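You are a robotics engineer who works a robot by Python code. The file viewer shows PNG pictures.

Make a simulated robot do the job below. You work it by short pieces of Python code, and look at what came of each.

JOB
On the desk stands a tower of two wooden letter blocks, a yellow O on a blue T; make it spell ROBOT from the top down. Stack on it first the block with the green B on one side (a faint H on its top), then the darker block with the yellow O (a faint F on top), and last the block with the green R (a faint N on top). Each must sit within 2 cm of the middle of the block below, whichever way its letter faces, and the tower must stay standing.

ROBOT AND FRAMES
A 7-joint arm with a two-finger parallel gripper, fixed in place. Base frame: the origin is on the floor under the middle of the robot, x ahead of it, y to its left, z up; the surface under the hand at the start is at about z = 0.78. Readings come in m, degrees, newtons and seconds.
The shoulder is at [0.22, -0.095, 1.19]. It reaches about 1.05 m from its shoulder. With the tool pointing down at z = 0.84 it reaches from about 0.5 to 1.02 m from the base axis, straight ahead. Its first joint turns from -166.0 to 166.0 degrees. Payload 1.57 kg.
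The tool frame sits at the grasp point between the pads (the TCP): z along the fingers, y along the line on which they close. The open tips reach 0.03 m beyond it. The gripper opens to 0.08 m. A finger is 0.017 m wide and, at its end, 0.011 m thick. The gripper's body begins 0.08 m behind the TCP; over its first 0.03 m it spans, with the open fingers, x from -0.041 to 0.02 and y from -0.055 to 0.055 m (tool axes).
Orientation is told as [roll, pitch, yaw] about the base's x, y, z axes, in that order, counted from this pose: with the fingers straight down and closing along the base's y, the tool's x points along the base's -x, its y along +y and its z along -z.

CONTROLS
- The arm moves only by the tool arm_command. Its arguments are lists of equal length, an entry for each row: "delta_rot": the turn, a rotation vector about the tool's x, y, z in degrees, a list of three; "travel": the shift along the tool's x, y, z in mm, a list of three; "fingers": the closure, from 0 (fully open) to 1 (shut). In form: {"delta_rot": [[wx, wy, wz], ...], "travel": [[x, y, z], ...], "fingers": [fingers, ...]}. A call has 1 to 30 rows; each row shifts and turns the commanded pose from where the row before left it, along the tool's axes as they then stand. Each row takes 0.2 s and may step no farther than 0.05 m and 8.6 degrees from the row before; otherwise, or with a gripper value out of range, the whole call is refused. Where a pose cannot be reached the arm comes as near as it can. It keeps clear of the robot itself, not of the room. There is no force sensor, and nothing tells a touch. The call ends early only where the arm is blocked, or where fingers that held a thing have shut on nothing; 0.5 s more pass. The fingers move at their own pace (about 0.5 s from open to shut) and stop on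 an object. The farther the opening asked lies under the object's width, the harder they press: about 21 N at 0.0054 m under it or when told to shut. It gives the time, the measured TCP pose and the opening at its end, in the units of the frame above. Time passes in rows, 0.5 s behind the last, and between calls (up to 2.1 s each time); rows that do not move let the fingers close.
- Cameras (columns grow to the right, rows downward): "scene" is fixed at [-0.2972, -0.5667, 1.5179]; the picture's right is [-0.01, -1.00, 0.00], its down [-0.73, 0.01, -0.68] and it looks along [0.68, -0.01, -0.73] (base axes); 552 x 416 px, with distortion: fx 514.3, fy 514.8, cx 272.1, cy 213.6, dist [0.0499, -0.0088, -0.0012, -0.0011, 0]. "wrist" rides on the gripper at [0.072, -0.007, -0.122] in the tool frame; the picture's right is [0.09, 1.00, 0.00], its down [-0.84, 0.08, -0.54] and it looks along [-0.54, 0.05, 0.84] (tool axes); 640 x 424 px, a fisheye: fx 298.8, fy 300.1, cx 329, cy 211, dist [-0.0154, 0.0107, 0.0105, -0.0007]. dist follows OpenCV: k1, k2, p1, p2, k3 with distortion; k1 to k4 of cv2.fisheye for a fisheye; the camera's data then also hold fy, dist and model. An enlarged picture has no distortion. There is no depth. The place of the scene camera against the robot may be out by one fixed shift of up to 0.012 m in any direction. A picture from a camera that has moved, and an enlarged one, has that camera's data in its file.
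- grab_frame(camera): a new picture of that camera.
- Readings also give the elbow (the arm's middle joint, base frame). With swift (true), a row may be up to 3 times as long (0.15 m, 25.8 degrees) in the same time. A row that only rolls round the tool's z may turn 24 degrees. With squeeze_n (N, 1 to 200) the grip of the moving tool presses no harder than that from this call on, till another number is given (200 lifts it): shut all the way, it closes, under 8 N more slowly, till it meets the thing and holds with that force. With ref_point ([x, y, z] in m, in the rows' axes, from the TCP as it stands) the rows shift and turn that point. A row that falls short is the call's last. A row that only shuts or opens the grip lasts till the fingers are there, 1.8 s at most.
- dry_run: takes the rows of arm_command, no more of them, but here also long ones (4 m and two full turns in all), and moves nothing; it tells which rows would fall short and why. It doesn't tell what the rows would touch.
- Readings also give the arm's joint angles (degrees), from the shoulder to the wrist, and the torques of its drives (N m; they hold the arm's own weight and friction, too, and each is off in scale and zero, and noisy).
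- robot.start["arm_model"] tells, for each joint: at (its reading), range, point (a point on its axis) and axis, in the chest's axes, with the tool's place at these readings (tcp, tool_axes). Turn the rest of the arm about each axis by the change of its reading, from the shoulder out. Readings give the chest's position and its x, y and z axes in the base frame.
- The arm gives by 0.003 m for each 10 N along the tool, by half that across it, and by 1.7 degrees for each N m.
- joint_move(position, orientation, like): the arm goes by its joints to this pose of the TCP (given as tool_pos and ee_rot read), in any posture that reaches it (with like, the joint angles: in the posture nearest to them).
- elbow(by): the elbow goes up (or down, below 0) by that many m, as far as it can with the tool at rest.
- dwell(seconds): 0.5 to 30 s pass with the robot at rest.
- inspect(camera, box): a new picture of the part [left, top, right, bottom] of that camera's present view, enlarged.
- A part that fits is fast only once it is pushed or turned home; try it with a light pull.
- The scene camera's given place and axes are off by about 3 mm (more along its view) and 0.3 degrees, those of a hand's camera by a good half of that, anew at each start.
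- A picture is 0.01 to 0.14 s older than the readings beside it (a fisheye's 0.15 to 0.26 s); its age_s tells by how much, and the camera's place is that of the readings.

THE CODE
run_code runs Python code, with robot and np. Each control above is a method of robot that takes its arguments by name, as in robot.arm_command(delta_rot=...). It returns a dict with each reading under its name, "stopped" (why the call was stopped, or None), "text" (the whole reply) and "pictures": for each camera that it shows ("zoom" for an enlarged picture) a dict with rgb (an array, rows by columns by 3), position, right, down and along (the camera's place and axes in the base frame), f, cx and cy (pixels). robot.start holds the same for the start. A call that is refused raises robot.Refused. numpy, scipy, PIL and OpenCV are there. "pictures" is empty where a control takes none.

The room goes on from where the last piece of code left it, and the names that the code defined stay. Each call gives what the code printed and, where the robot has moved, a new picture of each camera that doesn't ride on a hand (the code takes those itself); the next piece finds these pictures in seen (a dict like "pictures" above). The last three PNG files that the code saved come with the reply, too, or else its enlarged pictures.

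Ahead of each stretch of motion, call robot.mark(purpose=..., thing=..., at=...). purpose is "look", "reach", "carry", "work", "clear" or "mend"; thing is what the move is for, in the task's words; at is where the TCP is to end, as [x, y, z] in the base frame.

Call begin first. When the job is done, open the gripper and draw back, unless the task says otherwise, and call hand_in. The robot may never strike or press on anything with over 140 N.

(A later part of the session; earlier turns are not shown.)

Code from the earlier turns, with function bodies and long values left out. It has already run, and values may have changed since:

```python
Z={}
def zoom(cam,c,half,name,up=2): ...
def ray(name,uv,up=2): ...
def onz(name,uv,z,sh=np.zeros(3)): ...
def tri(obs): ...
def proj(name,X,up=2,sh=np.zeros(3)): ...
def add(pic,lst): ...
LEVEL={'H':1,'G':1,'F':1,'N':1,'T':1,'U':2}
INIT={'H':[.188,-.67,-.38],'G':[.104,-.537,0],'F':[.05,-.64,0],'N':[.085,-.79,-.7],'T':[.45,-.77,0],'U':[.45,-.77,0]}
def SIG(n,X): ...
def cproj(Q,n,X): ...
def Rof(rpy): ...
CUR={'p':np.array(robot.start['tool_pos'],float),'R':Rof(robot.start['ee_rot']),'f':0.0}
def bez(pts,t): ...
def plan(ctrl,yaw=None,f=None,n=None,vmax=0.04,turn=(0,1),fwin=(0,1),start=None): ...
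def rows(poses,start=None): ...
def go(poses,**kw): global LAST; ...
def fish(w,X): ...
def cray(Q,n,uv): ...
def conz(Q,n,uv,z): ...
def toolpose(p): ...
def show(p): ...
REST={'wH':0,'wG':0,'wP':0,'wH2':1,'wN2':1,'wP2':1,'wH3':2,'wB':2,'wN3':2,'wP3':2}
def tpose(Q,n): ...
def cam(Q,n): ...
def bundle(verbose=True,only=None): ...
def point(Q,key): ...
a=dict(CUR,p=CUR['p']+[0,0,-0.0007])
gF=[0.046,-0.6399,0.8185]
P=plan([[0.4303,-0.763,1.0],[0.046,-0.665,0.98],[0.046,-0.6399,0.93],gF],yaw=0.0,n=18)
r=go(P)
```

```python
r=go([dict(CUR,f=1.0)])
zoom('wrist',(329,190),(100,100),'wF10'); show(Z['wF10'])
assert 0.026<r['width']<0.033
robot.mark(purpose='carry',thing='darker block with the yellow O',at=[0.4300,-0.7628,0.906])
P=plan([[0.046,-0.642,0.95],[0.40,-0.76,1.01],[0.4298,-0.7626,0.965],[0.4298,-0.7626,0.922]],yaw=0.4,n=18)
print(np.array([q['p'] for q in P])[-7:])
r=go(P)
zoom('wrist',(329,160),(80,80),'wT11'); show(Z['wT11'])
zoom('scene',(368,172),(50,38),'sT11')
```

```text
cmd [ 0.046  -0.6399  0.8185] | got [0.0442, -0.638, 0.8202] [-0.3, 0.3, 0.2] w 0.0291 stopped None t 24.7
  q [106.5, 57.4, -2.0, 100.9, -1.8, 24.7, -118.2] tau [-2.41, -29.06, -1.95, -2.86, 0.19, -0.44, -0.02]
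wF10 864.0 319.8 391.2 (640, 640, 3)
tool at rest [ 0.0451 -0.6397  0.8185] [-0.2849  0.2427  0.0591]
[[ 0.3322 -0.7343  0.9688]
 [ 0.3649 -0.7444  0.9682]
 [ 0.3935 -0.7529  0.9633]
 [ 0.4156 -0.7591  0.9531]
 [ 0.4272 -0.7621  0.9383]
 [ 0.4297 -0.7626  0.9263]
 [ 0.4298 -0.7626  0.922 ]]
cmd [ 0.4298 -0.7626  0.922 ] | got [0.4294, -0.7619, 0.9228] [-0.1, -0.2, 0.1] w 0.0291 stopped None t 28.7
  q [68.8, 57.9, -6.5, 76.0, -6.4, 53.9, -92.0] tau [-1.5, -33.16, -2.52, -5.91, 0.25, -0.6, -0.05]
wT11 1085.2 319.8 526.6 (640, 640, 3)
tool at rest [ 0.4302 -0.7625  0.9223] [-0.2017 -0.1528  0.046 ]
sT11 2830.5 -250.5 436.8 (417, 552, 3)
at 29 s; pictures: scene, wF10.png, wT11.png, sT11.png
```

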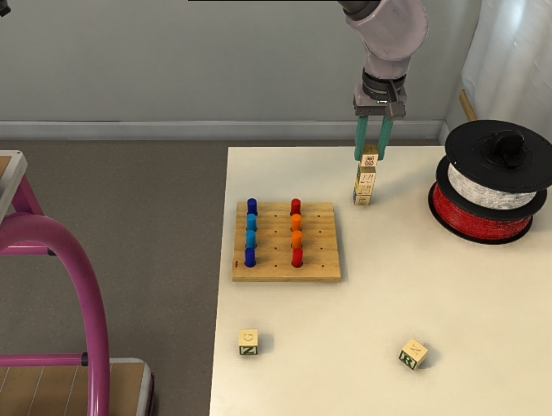

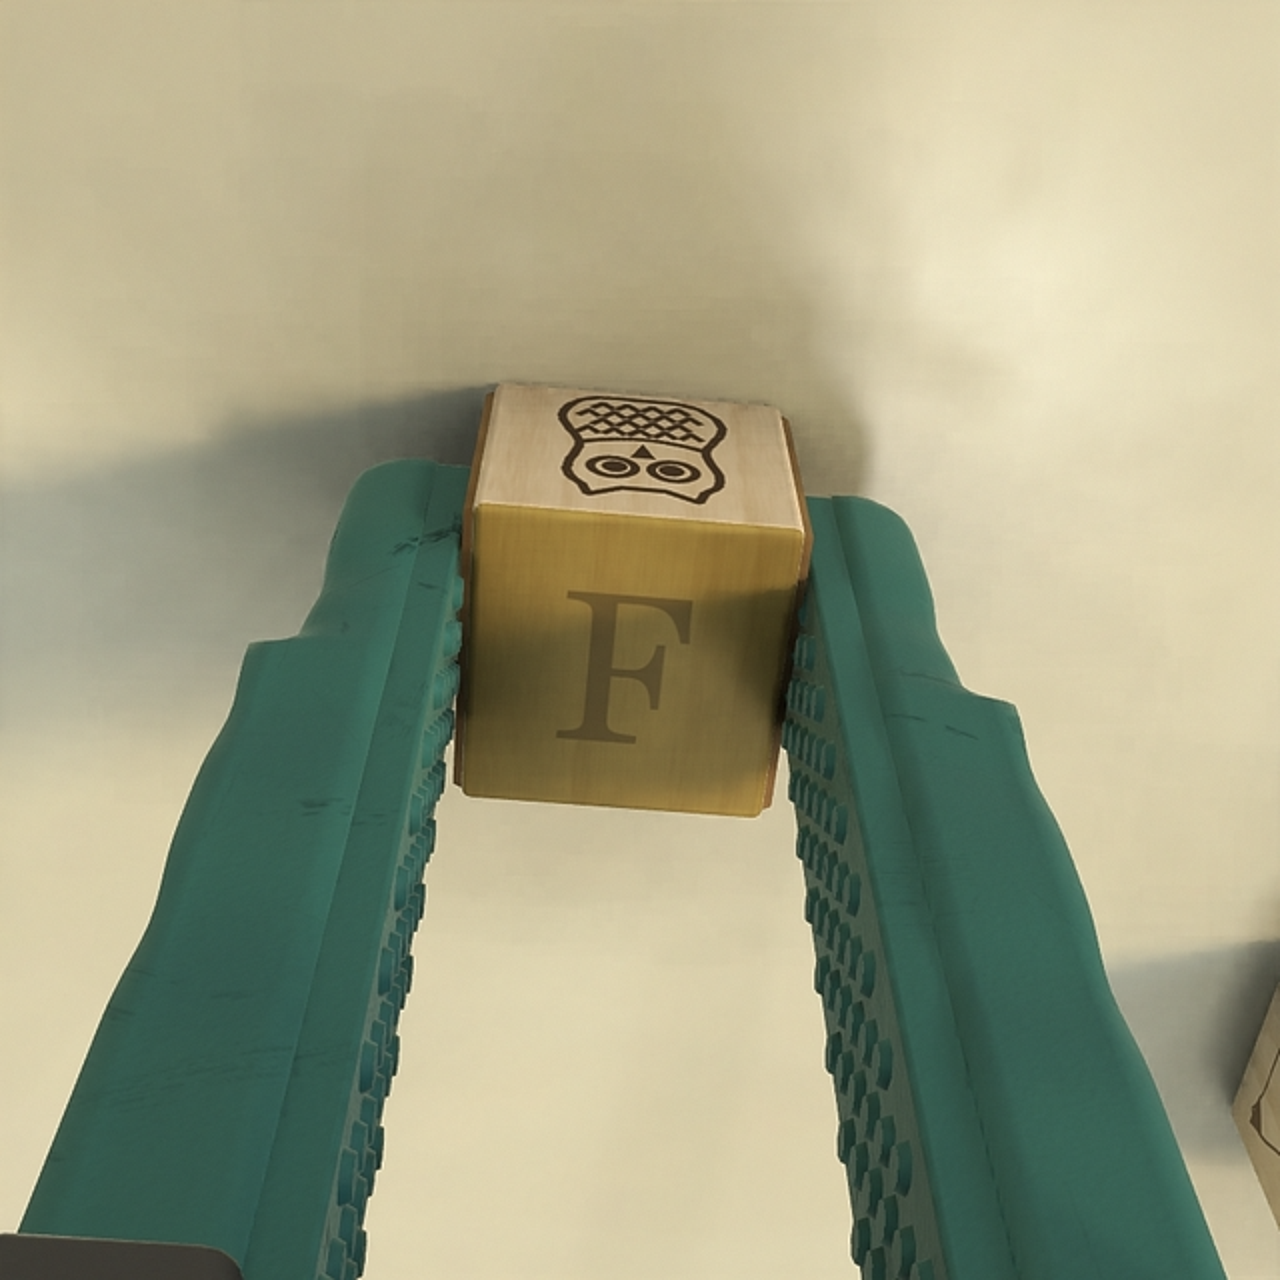

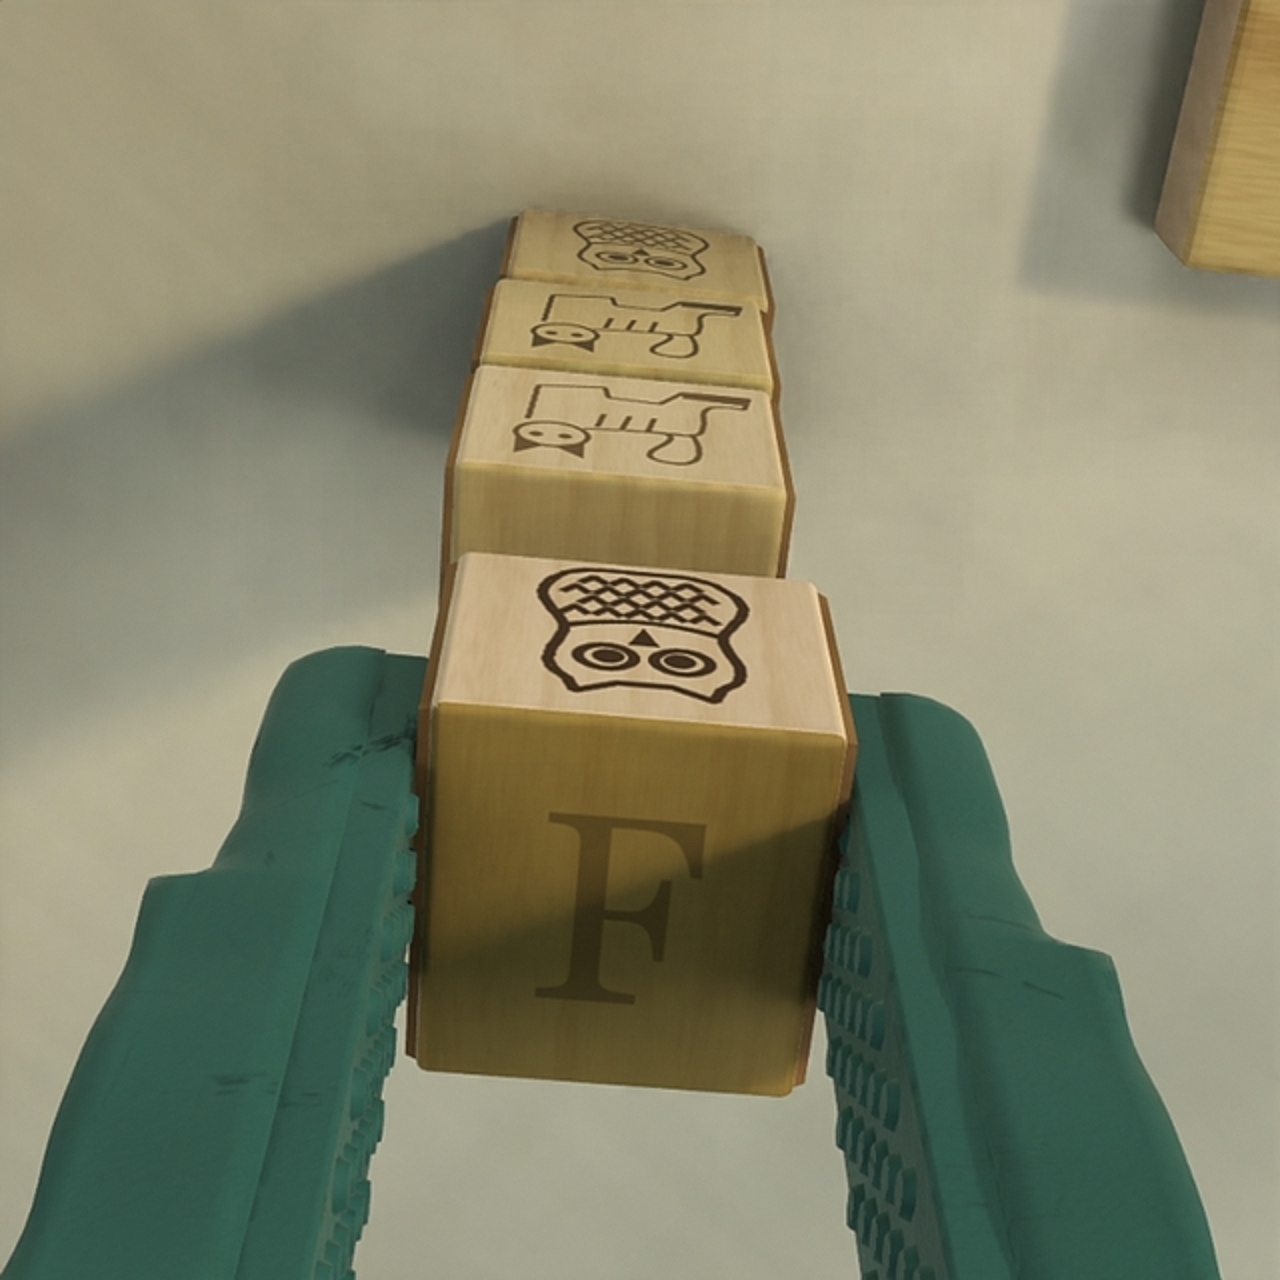

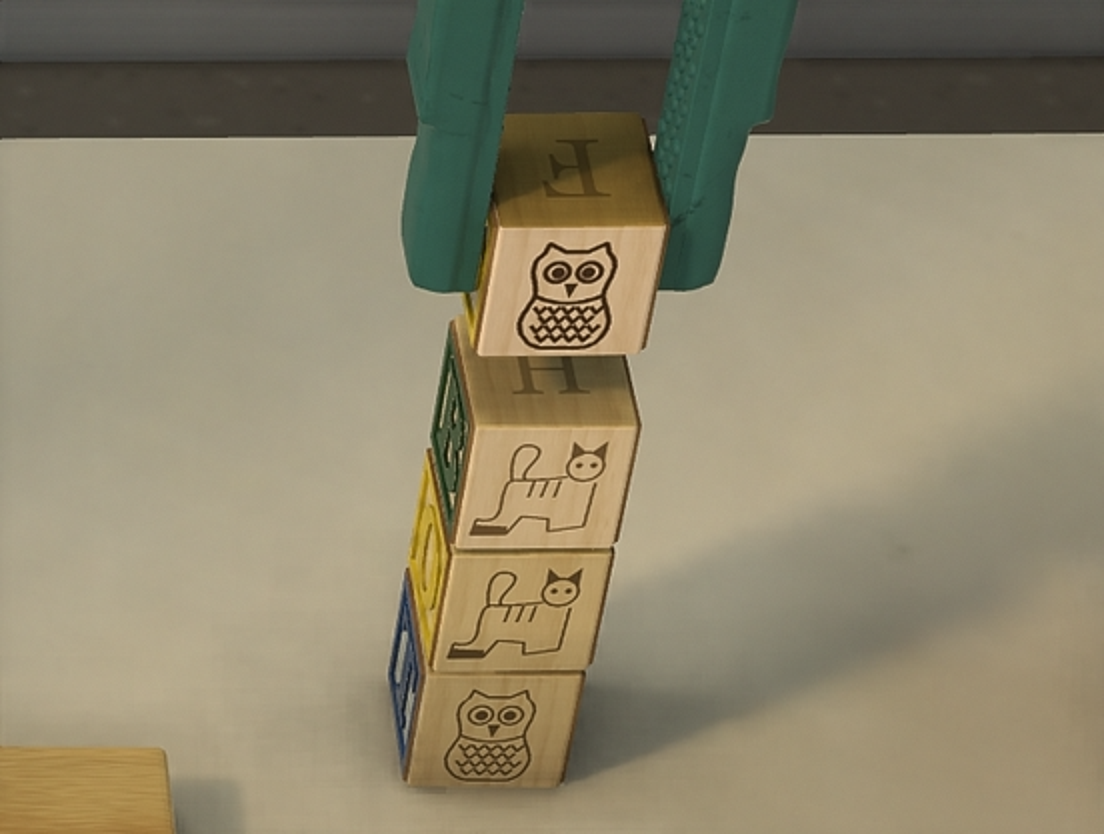

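```python
REST['wT11']=5; INIT['Fh']=[.43,-.762,0,.882]; INIT['B3']=[.43,-.762,0]; LEVEL['B3']=3
add('wT11',[(('T',-1,-1,1),(522,209)),(('T',-1,1,1),(754,238)),(('U',-1,-1,1),(499,279)),(('U',-1,1,1),(759,307)),(('B3',-1,-1,1),(477,365)),(('B3',-1,1,1),(769,394)),(('B3',-1,-1,0),(456,459)),(('B3',-1,1,0),(786,491)),
 (('Fh',-1,-1,1),(461,551)),(('Fh',-1,1,1),(816,583)),(('Fh',-1,-1,0),(434,703)),(('Fh',-1,1,0),(846,737)),(('Fh',1,-1,0),(418,1068)),(('Fh',1,1,0),(790,1097))])
add('sT11',[(('Fh',1,-1,0),(641,112)),(('Fh',-1,-1,0),(666,225)),(('Fh',-1,1,0),(499,226)),(('Fh',-1,-1,1),(641,353)),(('Fh',-1,1,1),(478,356)),
 (('B3',-1,-1,0),(637,425)),(('B3',-1,1,0),(474,427)),(('B3',-1,-1,1),(614,546)),(('B3',-1,1,1),(455,548))])
add('sT9',[(('B3',1,1,0),(464,201)),(('B3',1,-1,0),(646,198)),(('B3',-1,-1,0),(675,329)),(('B3',-1,1,0),(488,332)),(('B3',0,0,0),(569,261))])
Q=bundle(False)
print(Q['h'],Q['zt'],'gap',Q['Fh'][3]-Q['zt'][0]-3*Q['h'][0]); 
for k in ['T','U','B3','Fh','N']: print(k,Q[k])
print(tpose(Q,'wT11')[0])
```

```text
[0.0293] [0.7792] gap 0.014787705183576527
T [ 0.4292 -0.7626 -0.0096]
U [ 0.43   -0.7633  0.0117]
B3 [ 0.4309 -0.7638  0.0044]
Fh [ 0.433  -0.7622  0.007   0.882 ]
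N [ 0.082  -0.7961 -0.8159]
[ 0.4314 -0.762   0.9225]
at 29 s; pictures: none, as the robot has not moved
```

```python
robot.mark(purpose='carry',thing='darker block with the yellow O',at=[0.428,-0.7634,0.906])
P=plan([[0.428,-0.7634,0.916],[0.428,-0.7634,0.906]],n=4)
r=go(P)
zoom('wrist',(329,160),(80,80),'wT12'); show(Z['wT12'])
zoom('scene',(368,172),(50,38),'sT12')
zoom('scene',(413,354),(36,27),'sN2')
```

```text
cmd [ 0.428  -0.7634  0.906 ] | got [0.4281, -0.762, 0.9089] [-0.1, -0.1, 0.1] w 0.0291 stopped None t 29.8
  q [69.1, 59.3, -6.3, 75.6, -6.1, 52.8, -91.8] tau [-1.86, -31.07, -2.23, -5.24, 0.38, -0.65, -0.02]
wT12 1085.2 319.8 526.6 (640, 640, 3)
tool at rest [ 0.4289 -0.7647  0.9078] [-0.1134 -0.1805  0.0435]
sT12 2830.5 -250.5 436.8 (417, 552, 3)
sN2 3974.9 -806.8 -869.7 (417, 552, 3)
at 30 s; pictures: scene, wT12.png, sT12.png, sN2.png
```

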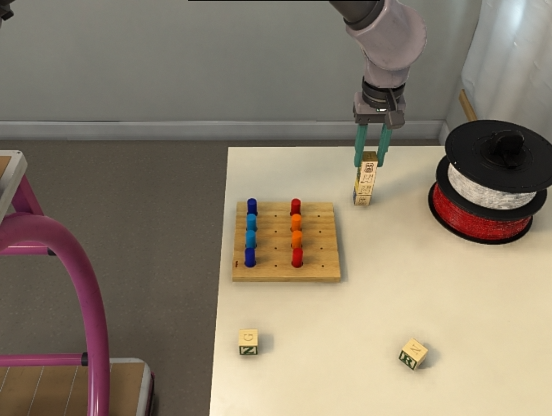

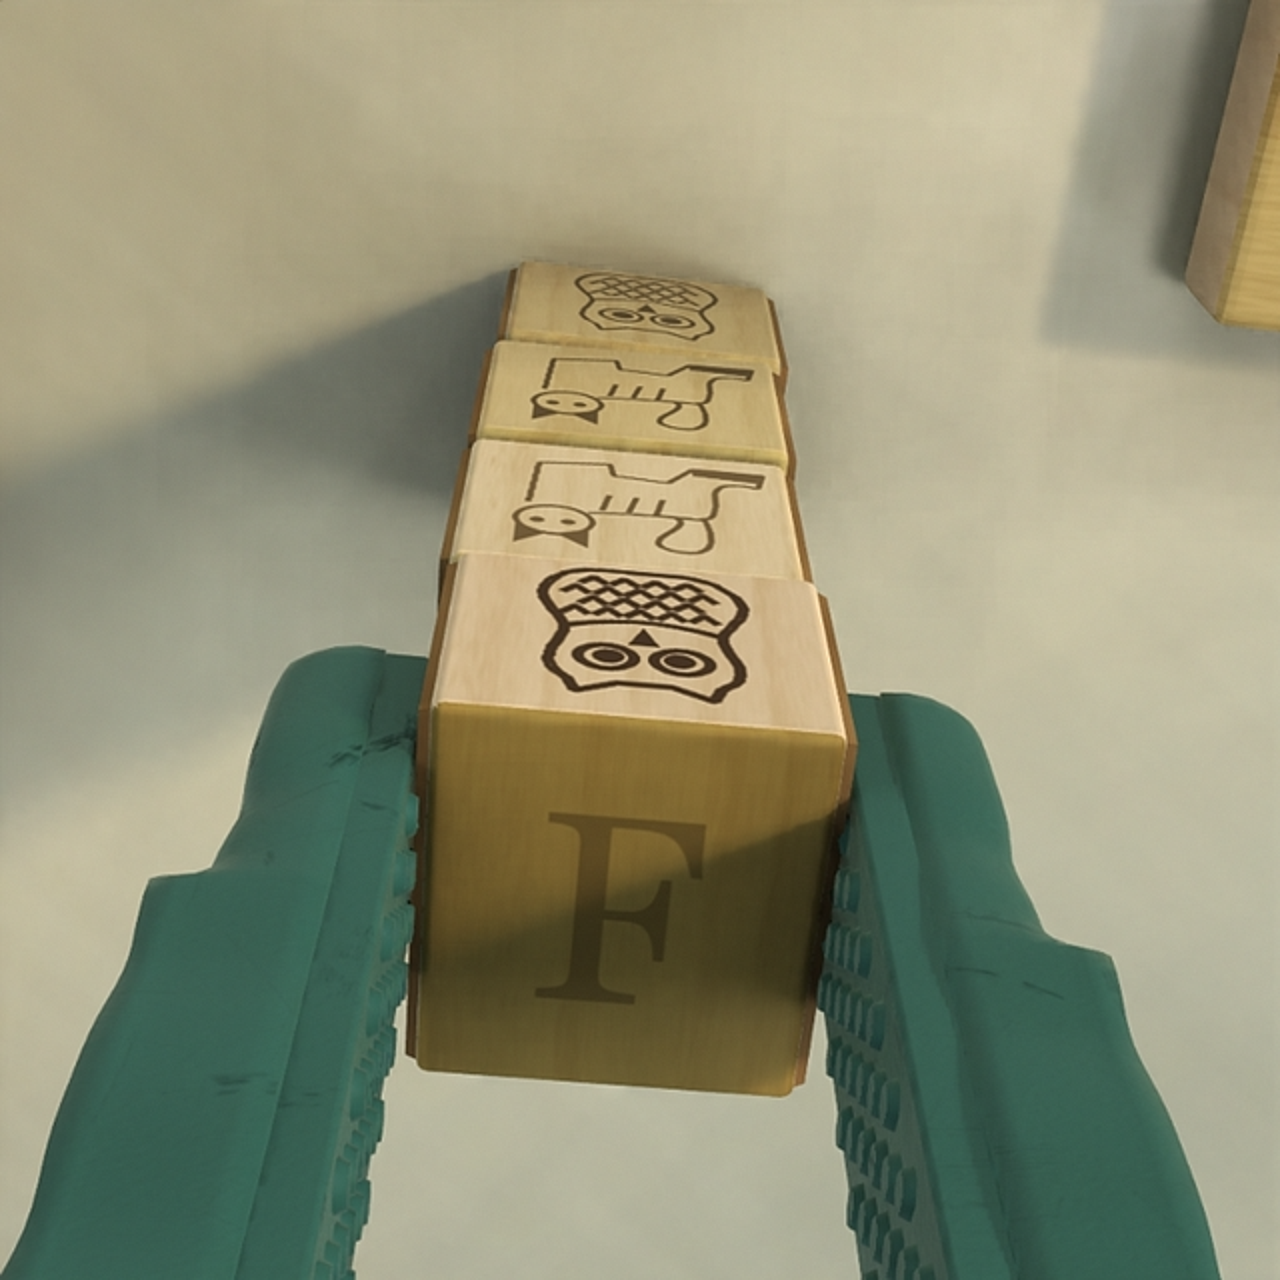

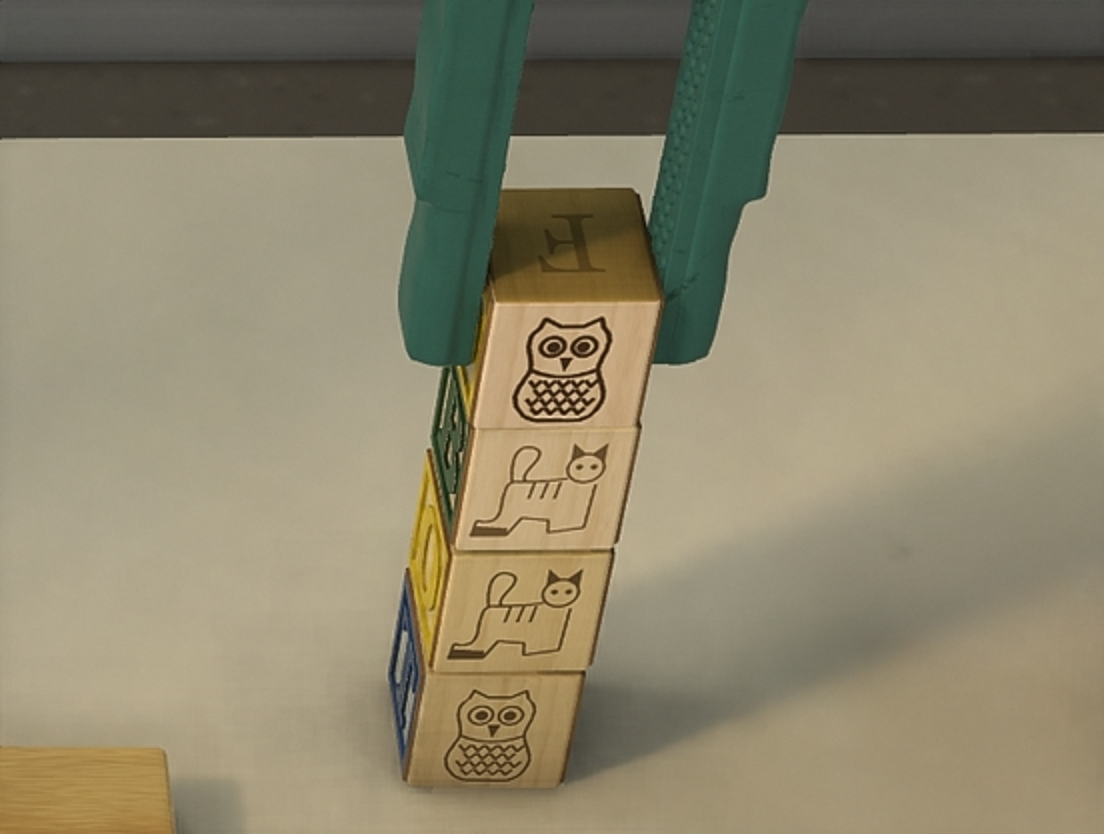

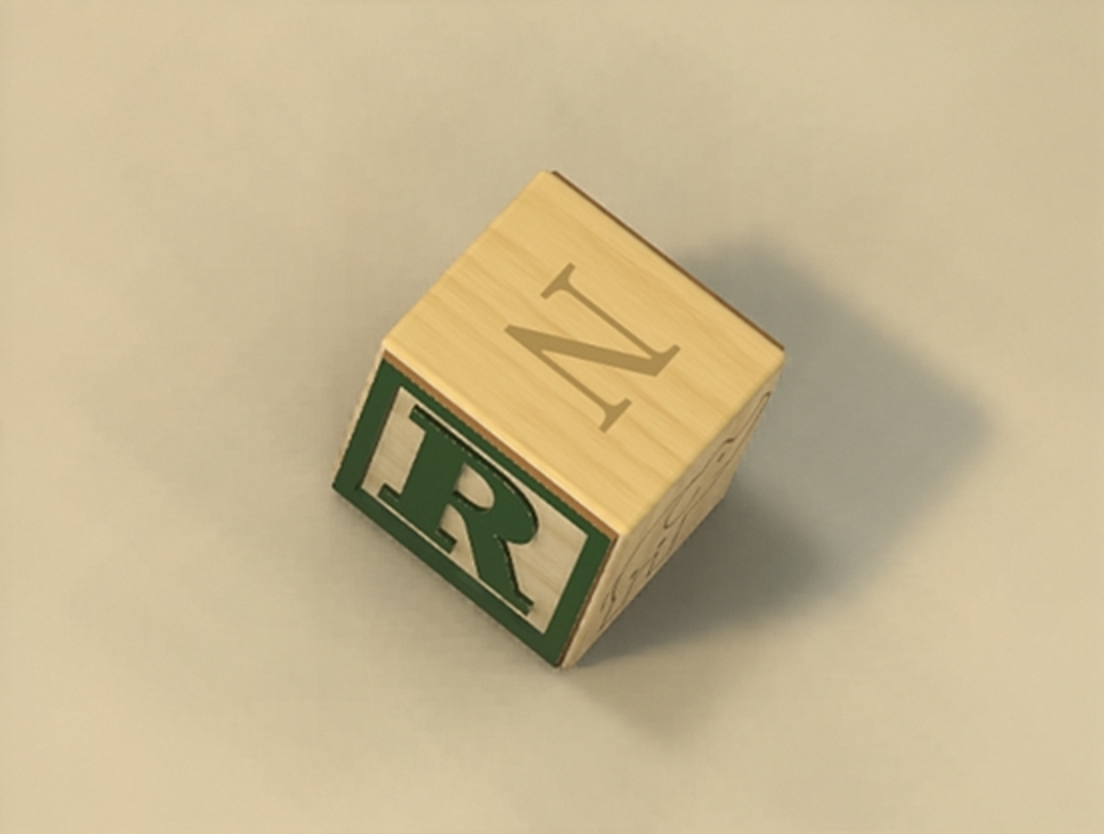

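```python
robot.mark(purpose='clear',thing='darker block with the yellow O',at=[0.428,-0.7634,0.906])
r=go([dict(CUR,f=0.2)])
assert r['width']>0.055
gN=[0.0824,-0.7961,0.8185]
robot.mark(purpose='reach',thing='block with the green R',at=gN)
P=plan([[0.428,-0.7634,1.02],[0.10,-0.795,0.98],[0.0824,-0.7961,0.92],gN],yaw=43.3,n=17,turn=(.2,.8))
print(np.array([q['p'] for q in P]))
r=go(P)
zoom('wrist',(329,190),(100,100),'wN13'); show(Z['wN13'])
zoom('scene',(368,172),(50,38),'sT13')
```

```text
cmd [ 0.428  -0.7634  0.906 ] | got [0.428, -0.7616, 0.9058] [0.0, -0.1, 0.3] w 0.0639 stopped None t 30.6
  q [69.1, 59.4, -6.3, 75.6, -6.2, 52.8, -92.0] tau [-1.88, -33.35, -2.39, -6.02, 0.24, -0.6, -0.04]
[[ 0.4278 -0.7634  0.9106]
 [ 0.4248 -0.7637  0.9234]
 [ 0.4134 -0.7648  0.9404]
 [ 0.3915 -0.7669  0.9555]
 [ 0.3615 -0.7698  0.966 ]
 [ 0.3263 -0.7732  0.9718]
 [ 0.2877 -0.7768  0.9732]
 [ 0.2475 -0.7807  0.9703]
 [ 0.2073 -0.7845  0.963 ]
 [ 0.1689 -0.7881  0.9509]
 [ 0.1345 -0.7913  0.9334]
 [ 0.1075 -0.7939  0.91  ]
 [ 0.0912 -0.7953  0.8827]
 [ 0.0846 -0.7959  0.8568]
 [ 0.0827 -0.7961  0.8363]
 [ 0.0824 -0.7961  0.8231]
 [ 0.0824 -0.7961  0.8185]]
cmd [ 0.0824 -0.7961  0.8185] | got [0.0816, -0.7967, 0.8212] [-0.4, 0.0, 43.2] w 0.0639 stopped None t 34.5
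  q [103.6, 69.4, 4.2, 68.3, -18.4, 49.1, -154.0] tau [-2.06, -34.09, -0.56, -5.85, 0.34, -0.66, -0.03]
wN13 864.0 319.8 391.2 (640, 640, 3)
tool at rest [ 0.084  -0.7951  0.8207] [-0.2684 -0.008  43.0452]
sT13 2830.5 -250.5 436.8 (417, 552, 3)
at 34 s; pictures: scene, wN13.png, sT13.png
```

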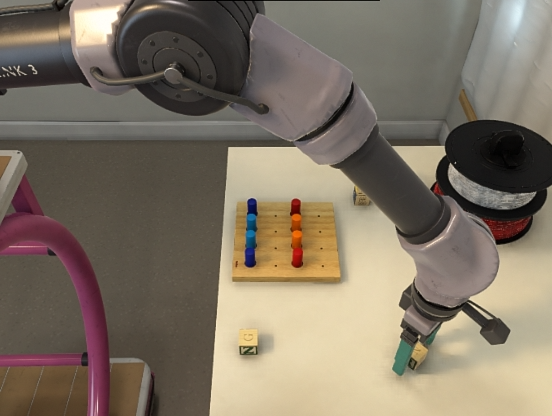

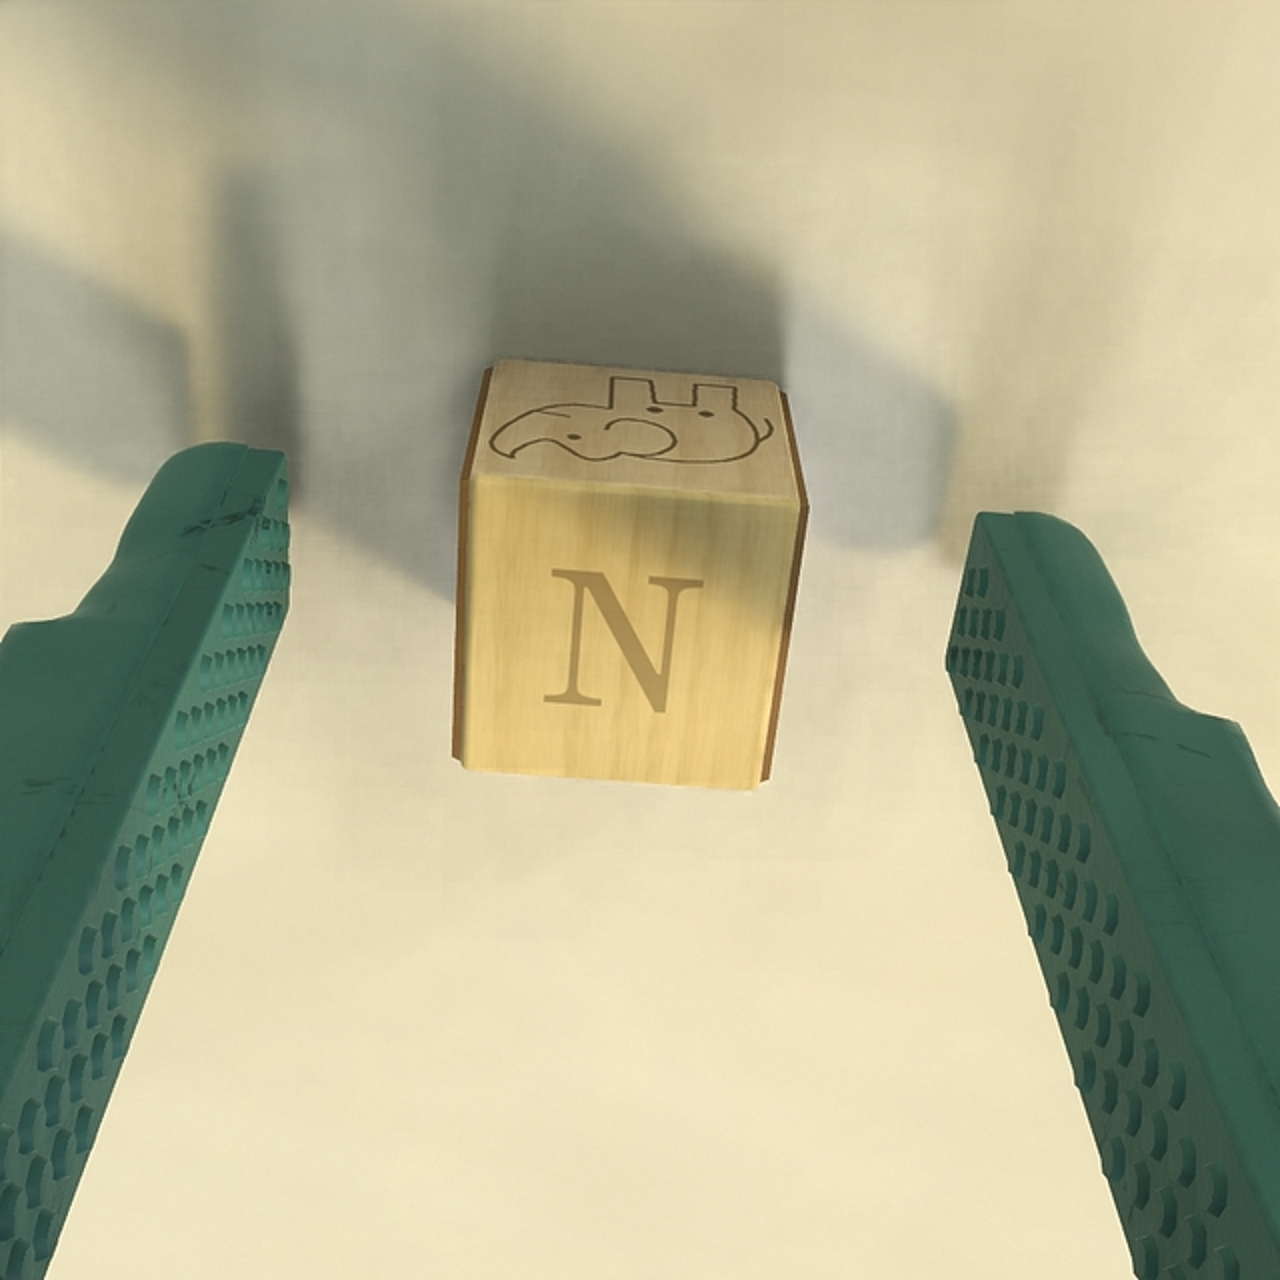

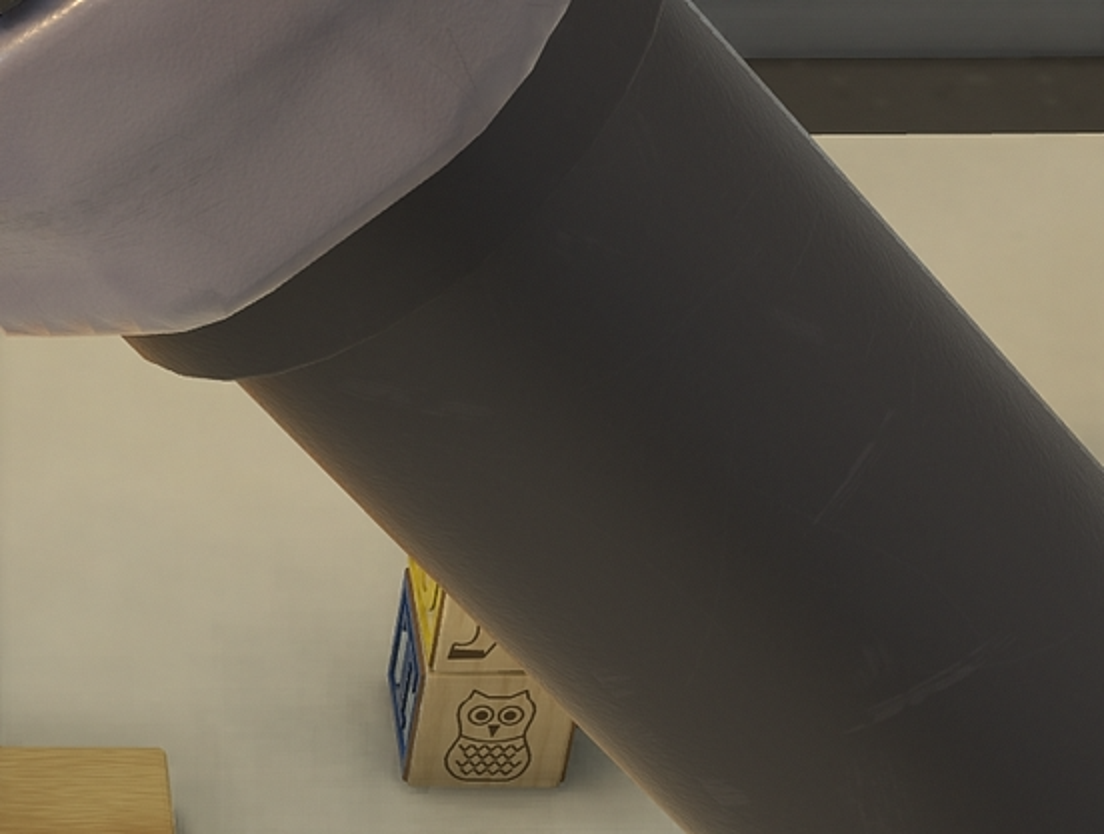

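```python
r=go([dict(CUR,f=1.0)])
zoom('wrist',(329,190),(100,100),'wN14'); show(Z['wN14'])
assert 0.026<r['width']<0.033
robot.mark(purpose='carry',thing='block with the green R',at=[0.4285,-0.7632,0.9355])
P=plan([[0.0824,-0.796,0.96],[0.39,-0.765,1.045],[0.4283,-0.7632,0.998],[0.4283,-0.7632,0.951]],yaw=0.4,n=18,turn=(.15,.75))
print(np.array([q['p'] for q in P])[-7:])
r=go(P)
zoom('wrist',(329,160),(80,80),'wT15'); show(Z['wT15'])
zoom('scene',(370,166),(56,42),'sT15')
```

```text
cmd [ 0.0824 -0.7961  0.8185] | got [0.0812, -0.797, 0.8212] [0.1, -0.2, 43.1] w 0.0291 stopped None t 36.8
  q [103.4, 69.6, 4.0, 67.8, -18.7, 49.9, -154.2] tau [-1.34, -33.4, -0.4, -5.78, 0.17, -0.48, -0.08]
wN14 864.0 319.8 391.2 (640, 640, 3)
tool at rest [ 0.0828 -0.7965  0.8205] [ 0.0872 -0.0261 43.0473]
[[ 0.3373 -0.7712  0.9967]
 [ 0.3691 -0.7682  0.9975]
 [ 0.3967 -0.7658  0.9928]
 [ 0.4169 -0.764   0.9814]
 [ 0.4262 -0.7633  0.9663]
 [ 0.4282 -0.7632  0.955 ]
 [ 0.4283 -0.7632  0.951 ]]
cmd [ 0.4283 -0.7632  0.951 ] | got [0.4294, -0.7624, 0.9535] [-0.1, 0.0, 0.7] w 0.0291 stopped None t 40.7
  q [68.5, 55.4, -7.1, 76.1, -7.4, 56.9, -93.5] tau [-2.14, -33.23, -2.6, -6.66, 0.32, -0.62, -0.01]
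wT15 1085.2 319.8 526.6 (640, 640, 3)
tool at rest [ 0.4308 -0.7643  0.9517] [-0.0556 -0.0649  0.4139]
sT15 2543.9 -206.9 442.9 (417, 552, 3)
at 41 s; pictures: scene, wN14.png, wT15.png, sT15.png
```

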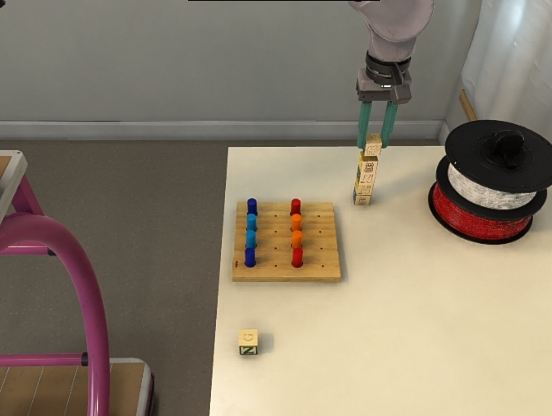

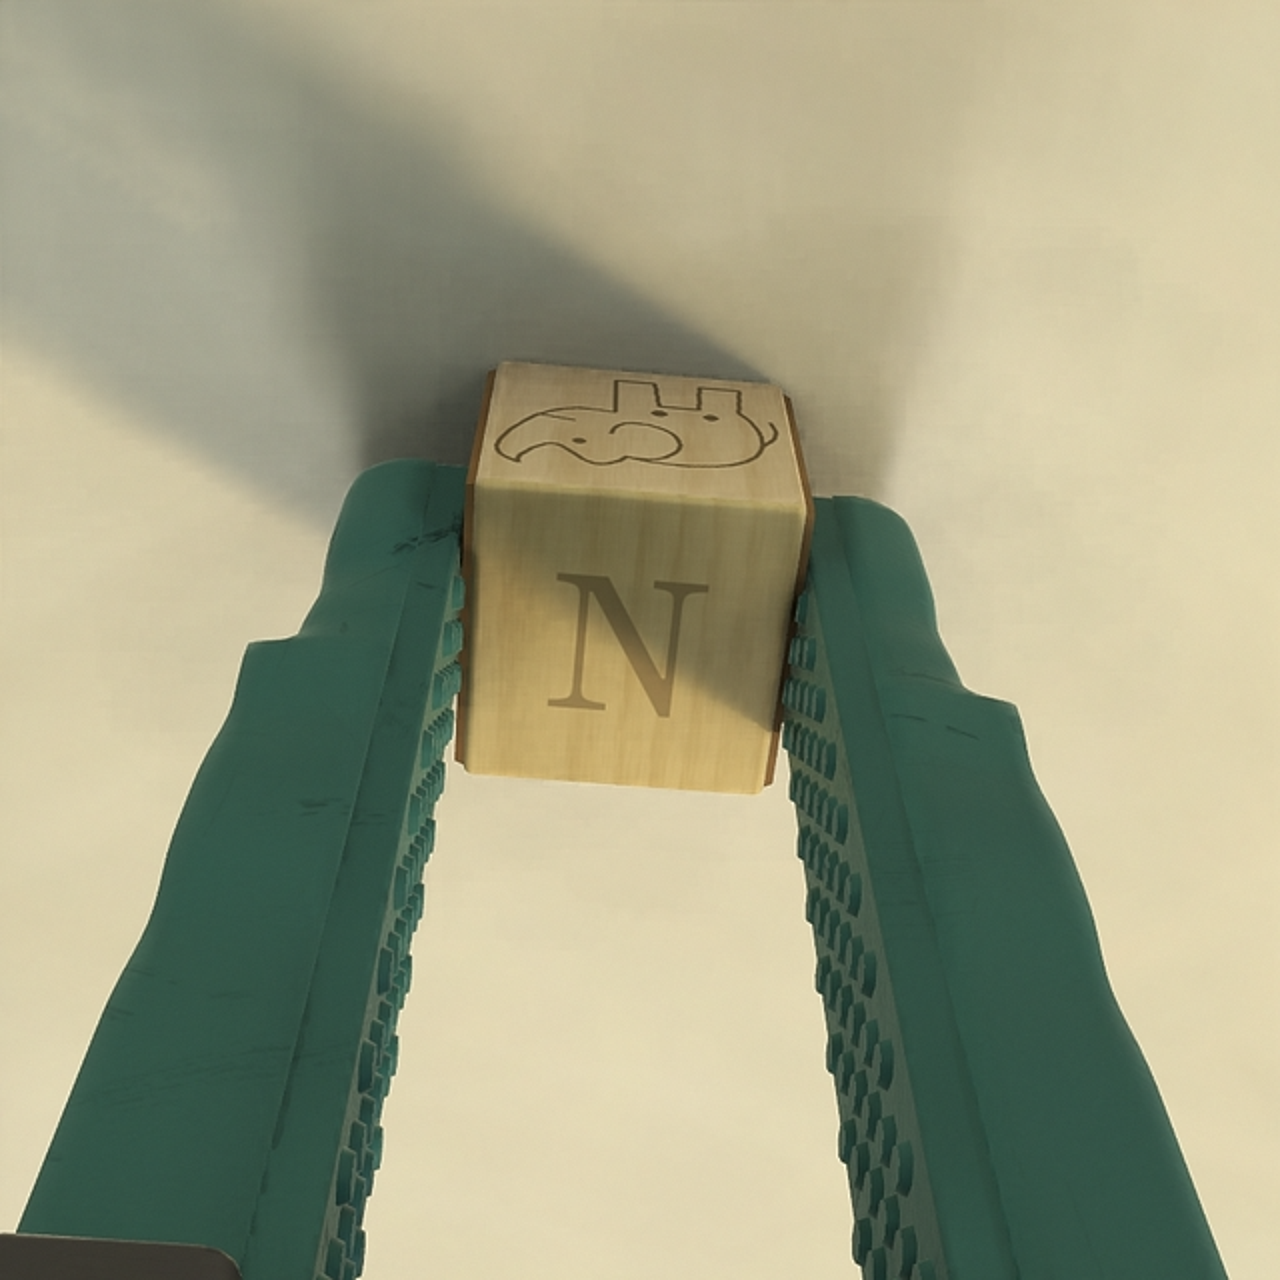

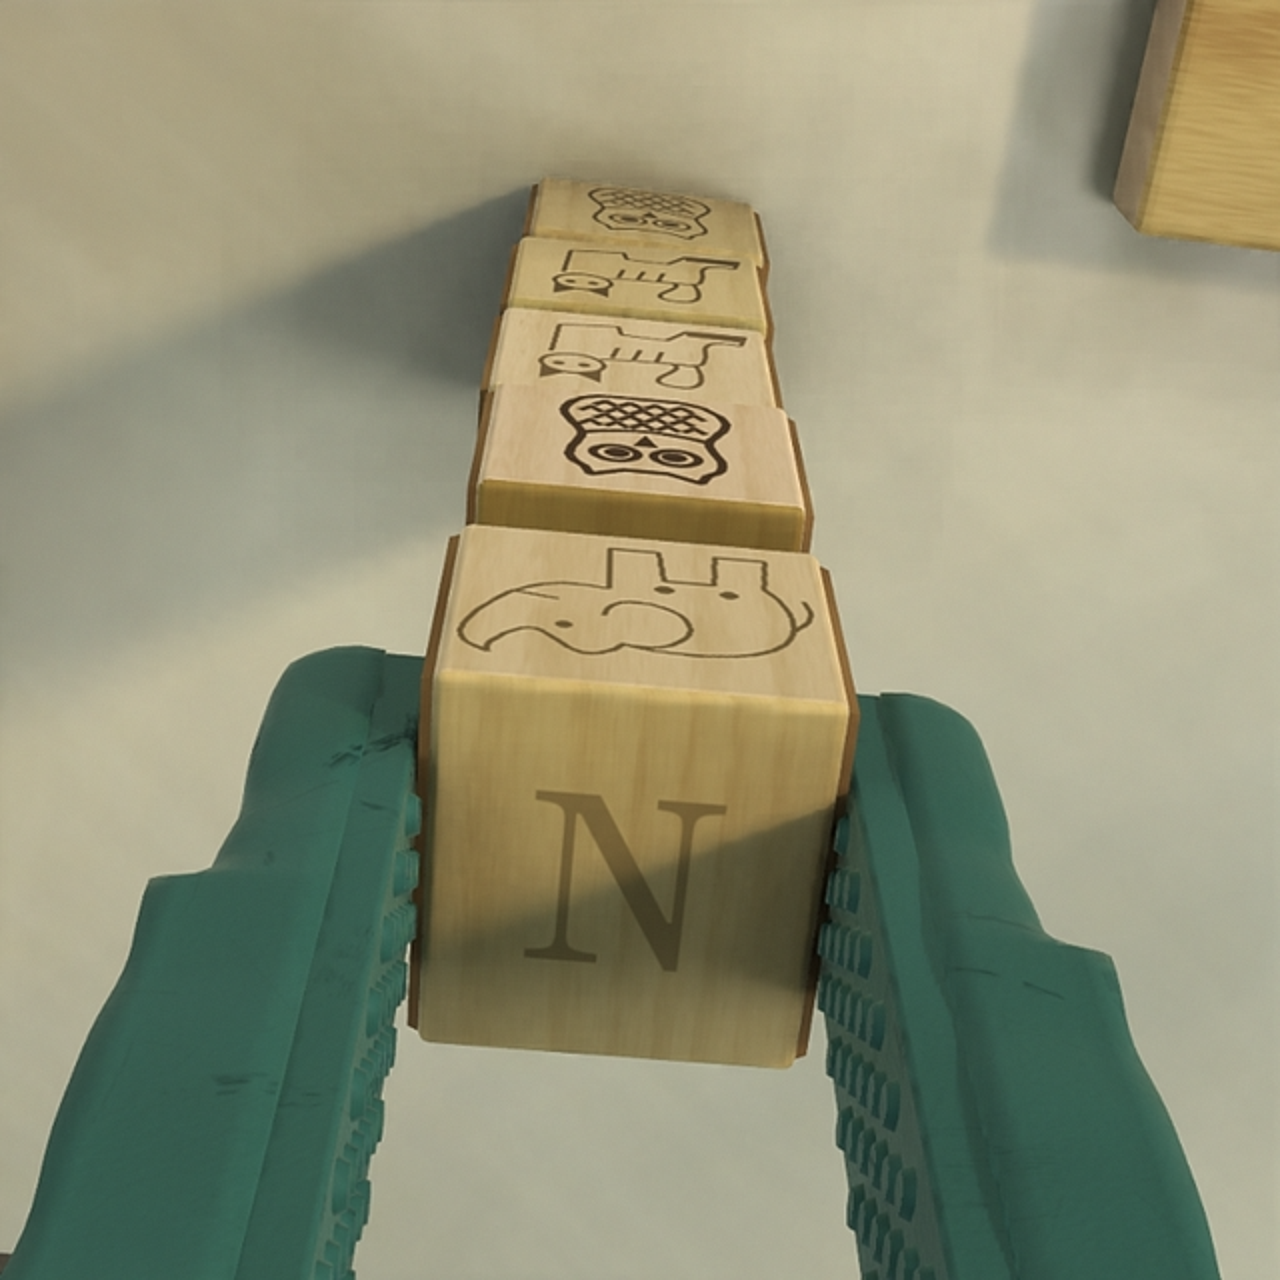

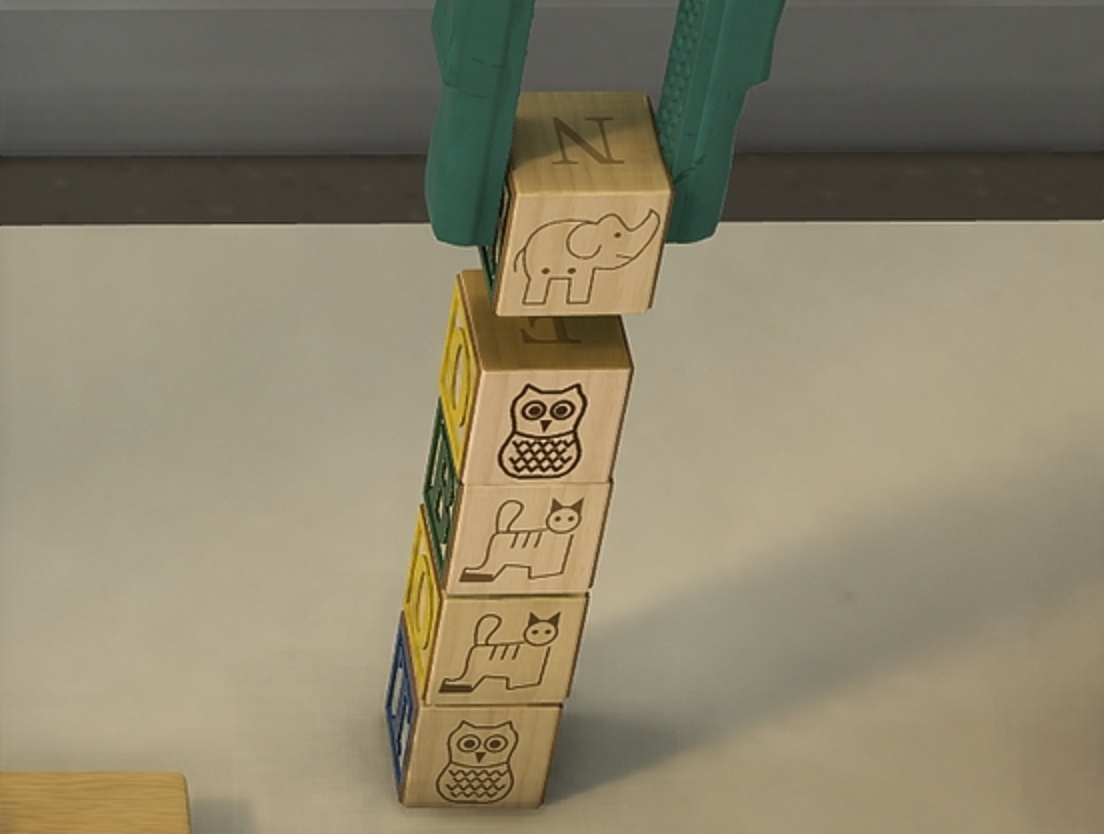

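```python
REST['wT15']=6; INIT['Nh']=[.43,-.762,0,.91]; INIT['F4']=[.43,-.762,0]; LEVEL['F4']=4
add('wT15',[(('T',-1,-1,1),(541,178)),(('T',-1,1,1),(751,204)),(('U',-1,-1,1),(523,237)),(('U',-1,1,1),(755,262)),(('B3',-1,-1,1),(505,307)),(('B3',-1,1,1),(763,333)),(('F4',-1,-1,1),(498,384)),(('F4',-1,1,1),(784,410)),(('F4',-1,-1,0),(481,479)),(('F4',-1,1,0),(805,509)),
 (('Nh',-1,-1,1),(462,524)),(('Nh',-1,1,1),(818,555)),(('Nh',-1,-1,0),(436,669)),(('Nh',-1,1,0),(849,705)),(('Nh',1,-1,0),(420,1039)),(('Nh',1,1,0),(793,1068))])
add('sT15',[(('Nh',1,-1,0),(645,90)),(('Nh',-1,-1,0),(668,191)),(('Nh',-1,1,0),(516,194)),(('Nh',-1,-1,1),(646,312)),(('Nh',-1,1,1),(497,315)),
 (('F4',-1,-1,0),(630,367)),(('F4',-1,1,0),(481,370)),(('F4',-1,-1,1),(608,483)),(('F4',-1,1,1),(462,485)),(('F4',1,1,0),(461,271))])
Q=bundle(False)
print(Q['h'],Q['zt'],'gap',Q['Nh'][3]-Q['zt'][0]-4*Q['h'][0]); 
for k in ['T','U','B3','F4','Nh']: print(k,Q[k])
print(tpose(Q,'wT15')[0])
```

```text
[0.0294] [0.7791] gap 0.014582071809538313
T [ 0.4293 -0.7629 -0.0113]
U [ 0.4301 -0.7635  0.01  ]
B3 [ 0.431  -0.7641  0.0038]
F4 [ 0.4309 -0.7635  0.0064]
Nh [ 0.4297 -0.7638  0.0128  0.9112]
[ 0.4302 -0.7636  0.9522]
at 41 s; pictures: none, as the robot has not moved
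```

```python
robot.mark(purpose='carry',thing='block with the green R',at=[0.4293,-0.7632,0.9362])
P=plan([[0.4293,-0.7632,0.945],[0.4293,-0.7632,0.9362]],n=4)
r=go(P)
zoom('wrist',(329,160),(80,80),'wT16'); show(Z['wT16'])
zoom('scene',(370,166),(56,42),'sT16')
```

```text
cmd [ 0.4293 -0.7632  0.9362] | got [0.4283, -0.7629, 0.9384] [-0.1, 0.0, 0.7] w 0.0291 stopped None t 41.7
  q [68.6, 56.6, -6.9, 76.0, -6.9, 55.5, -93.1] tau [-1.41, -30.88, -2.35, -6.08, 0.16, -0.63, -0.09]
wT16 1085.2 319.8 526.6 (640, 640, 3)
tool at rest [ 0.4303 -0.7636  0.9378] [-0.1199 -0.0549  0.4576]
sT16 2543.9 -206.9 442.9 (417, 552, 3)
at 42 s; pictures: scene, wT16.png, sT16.png
```

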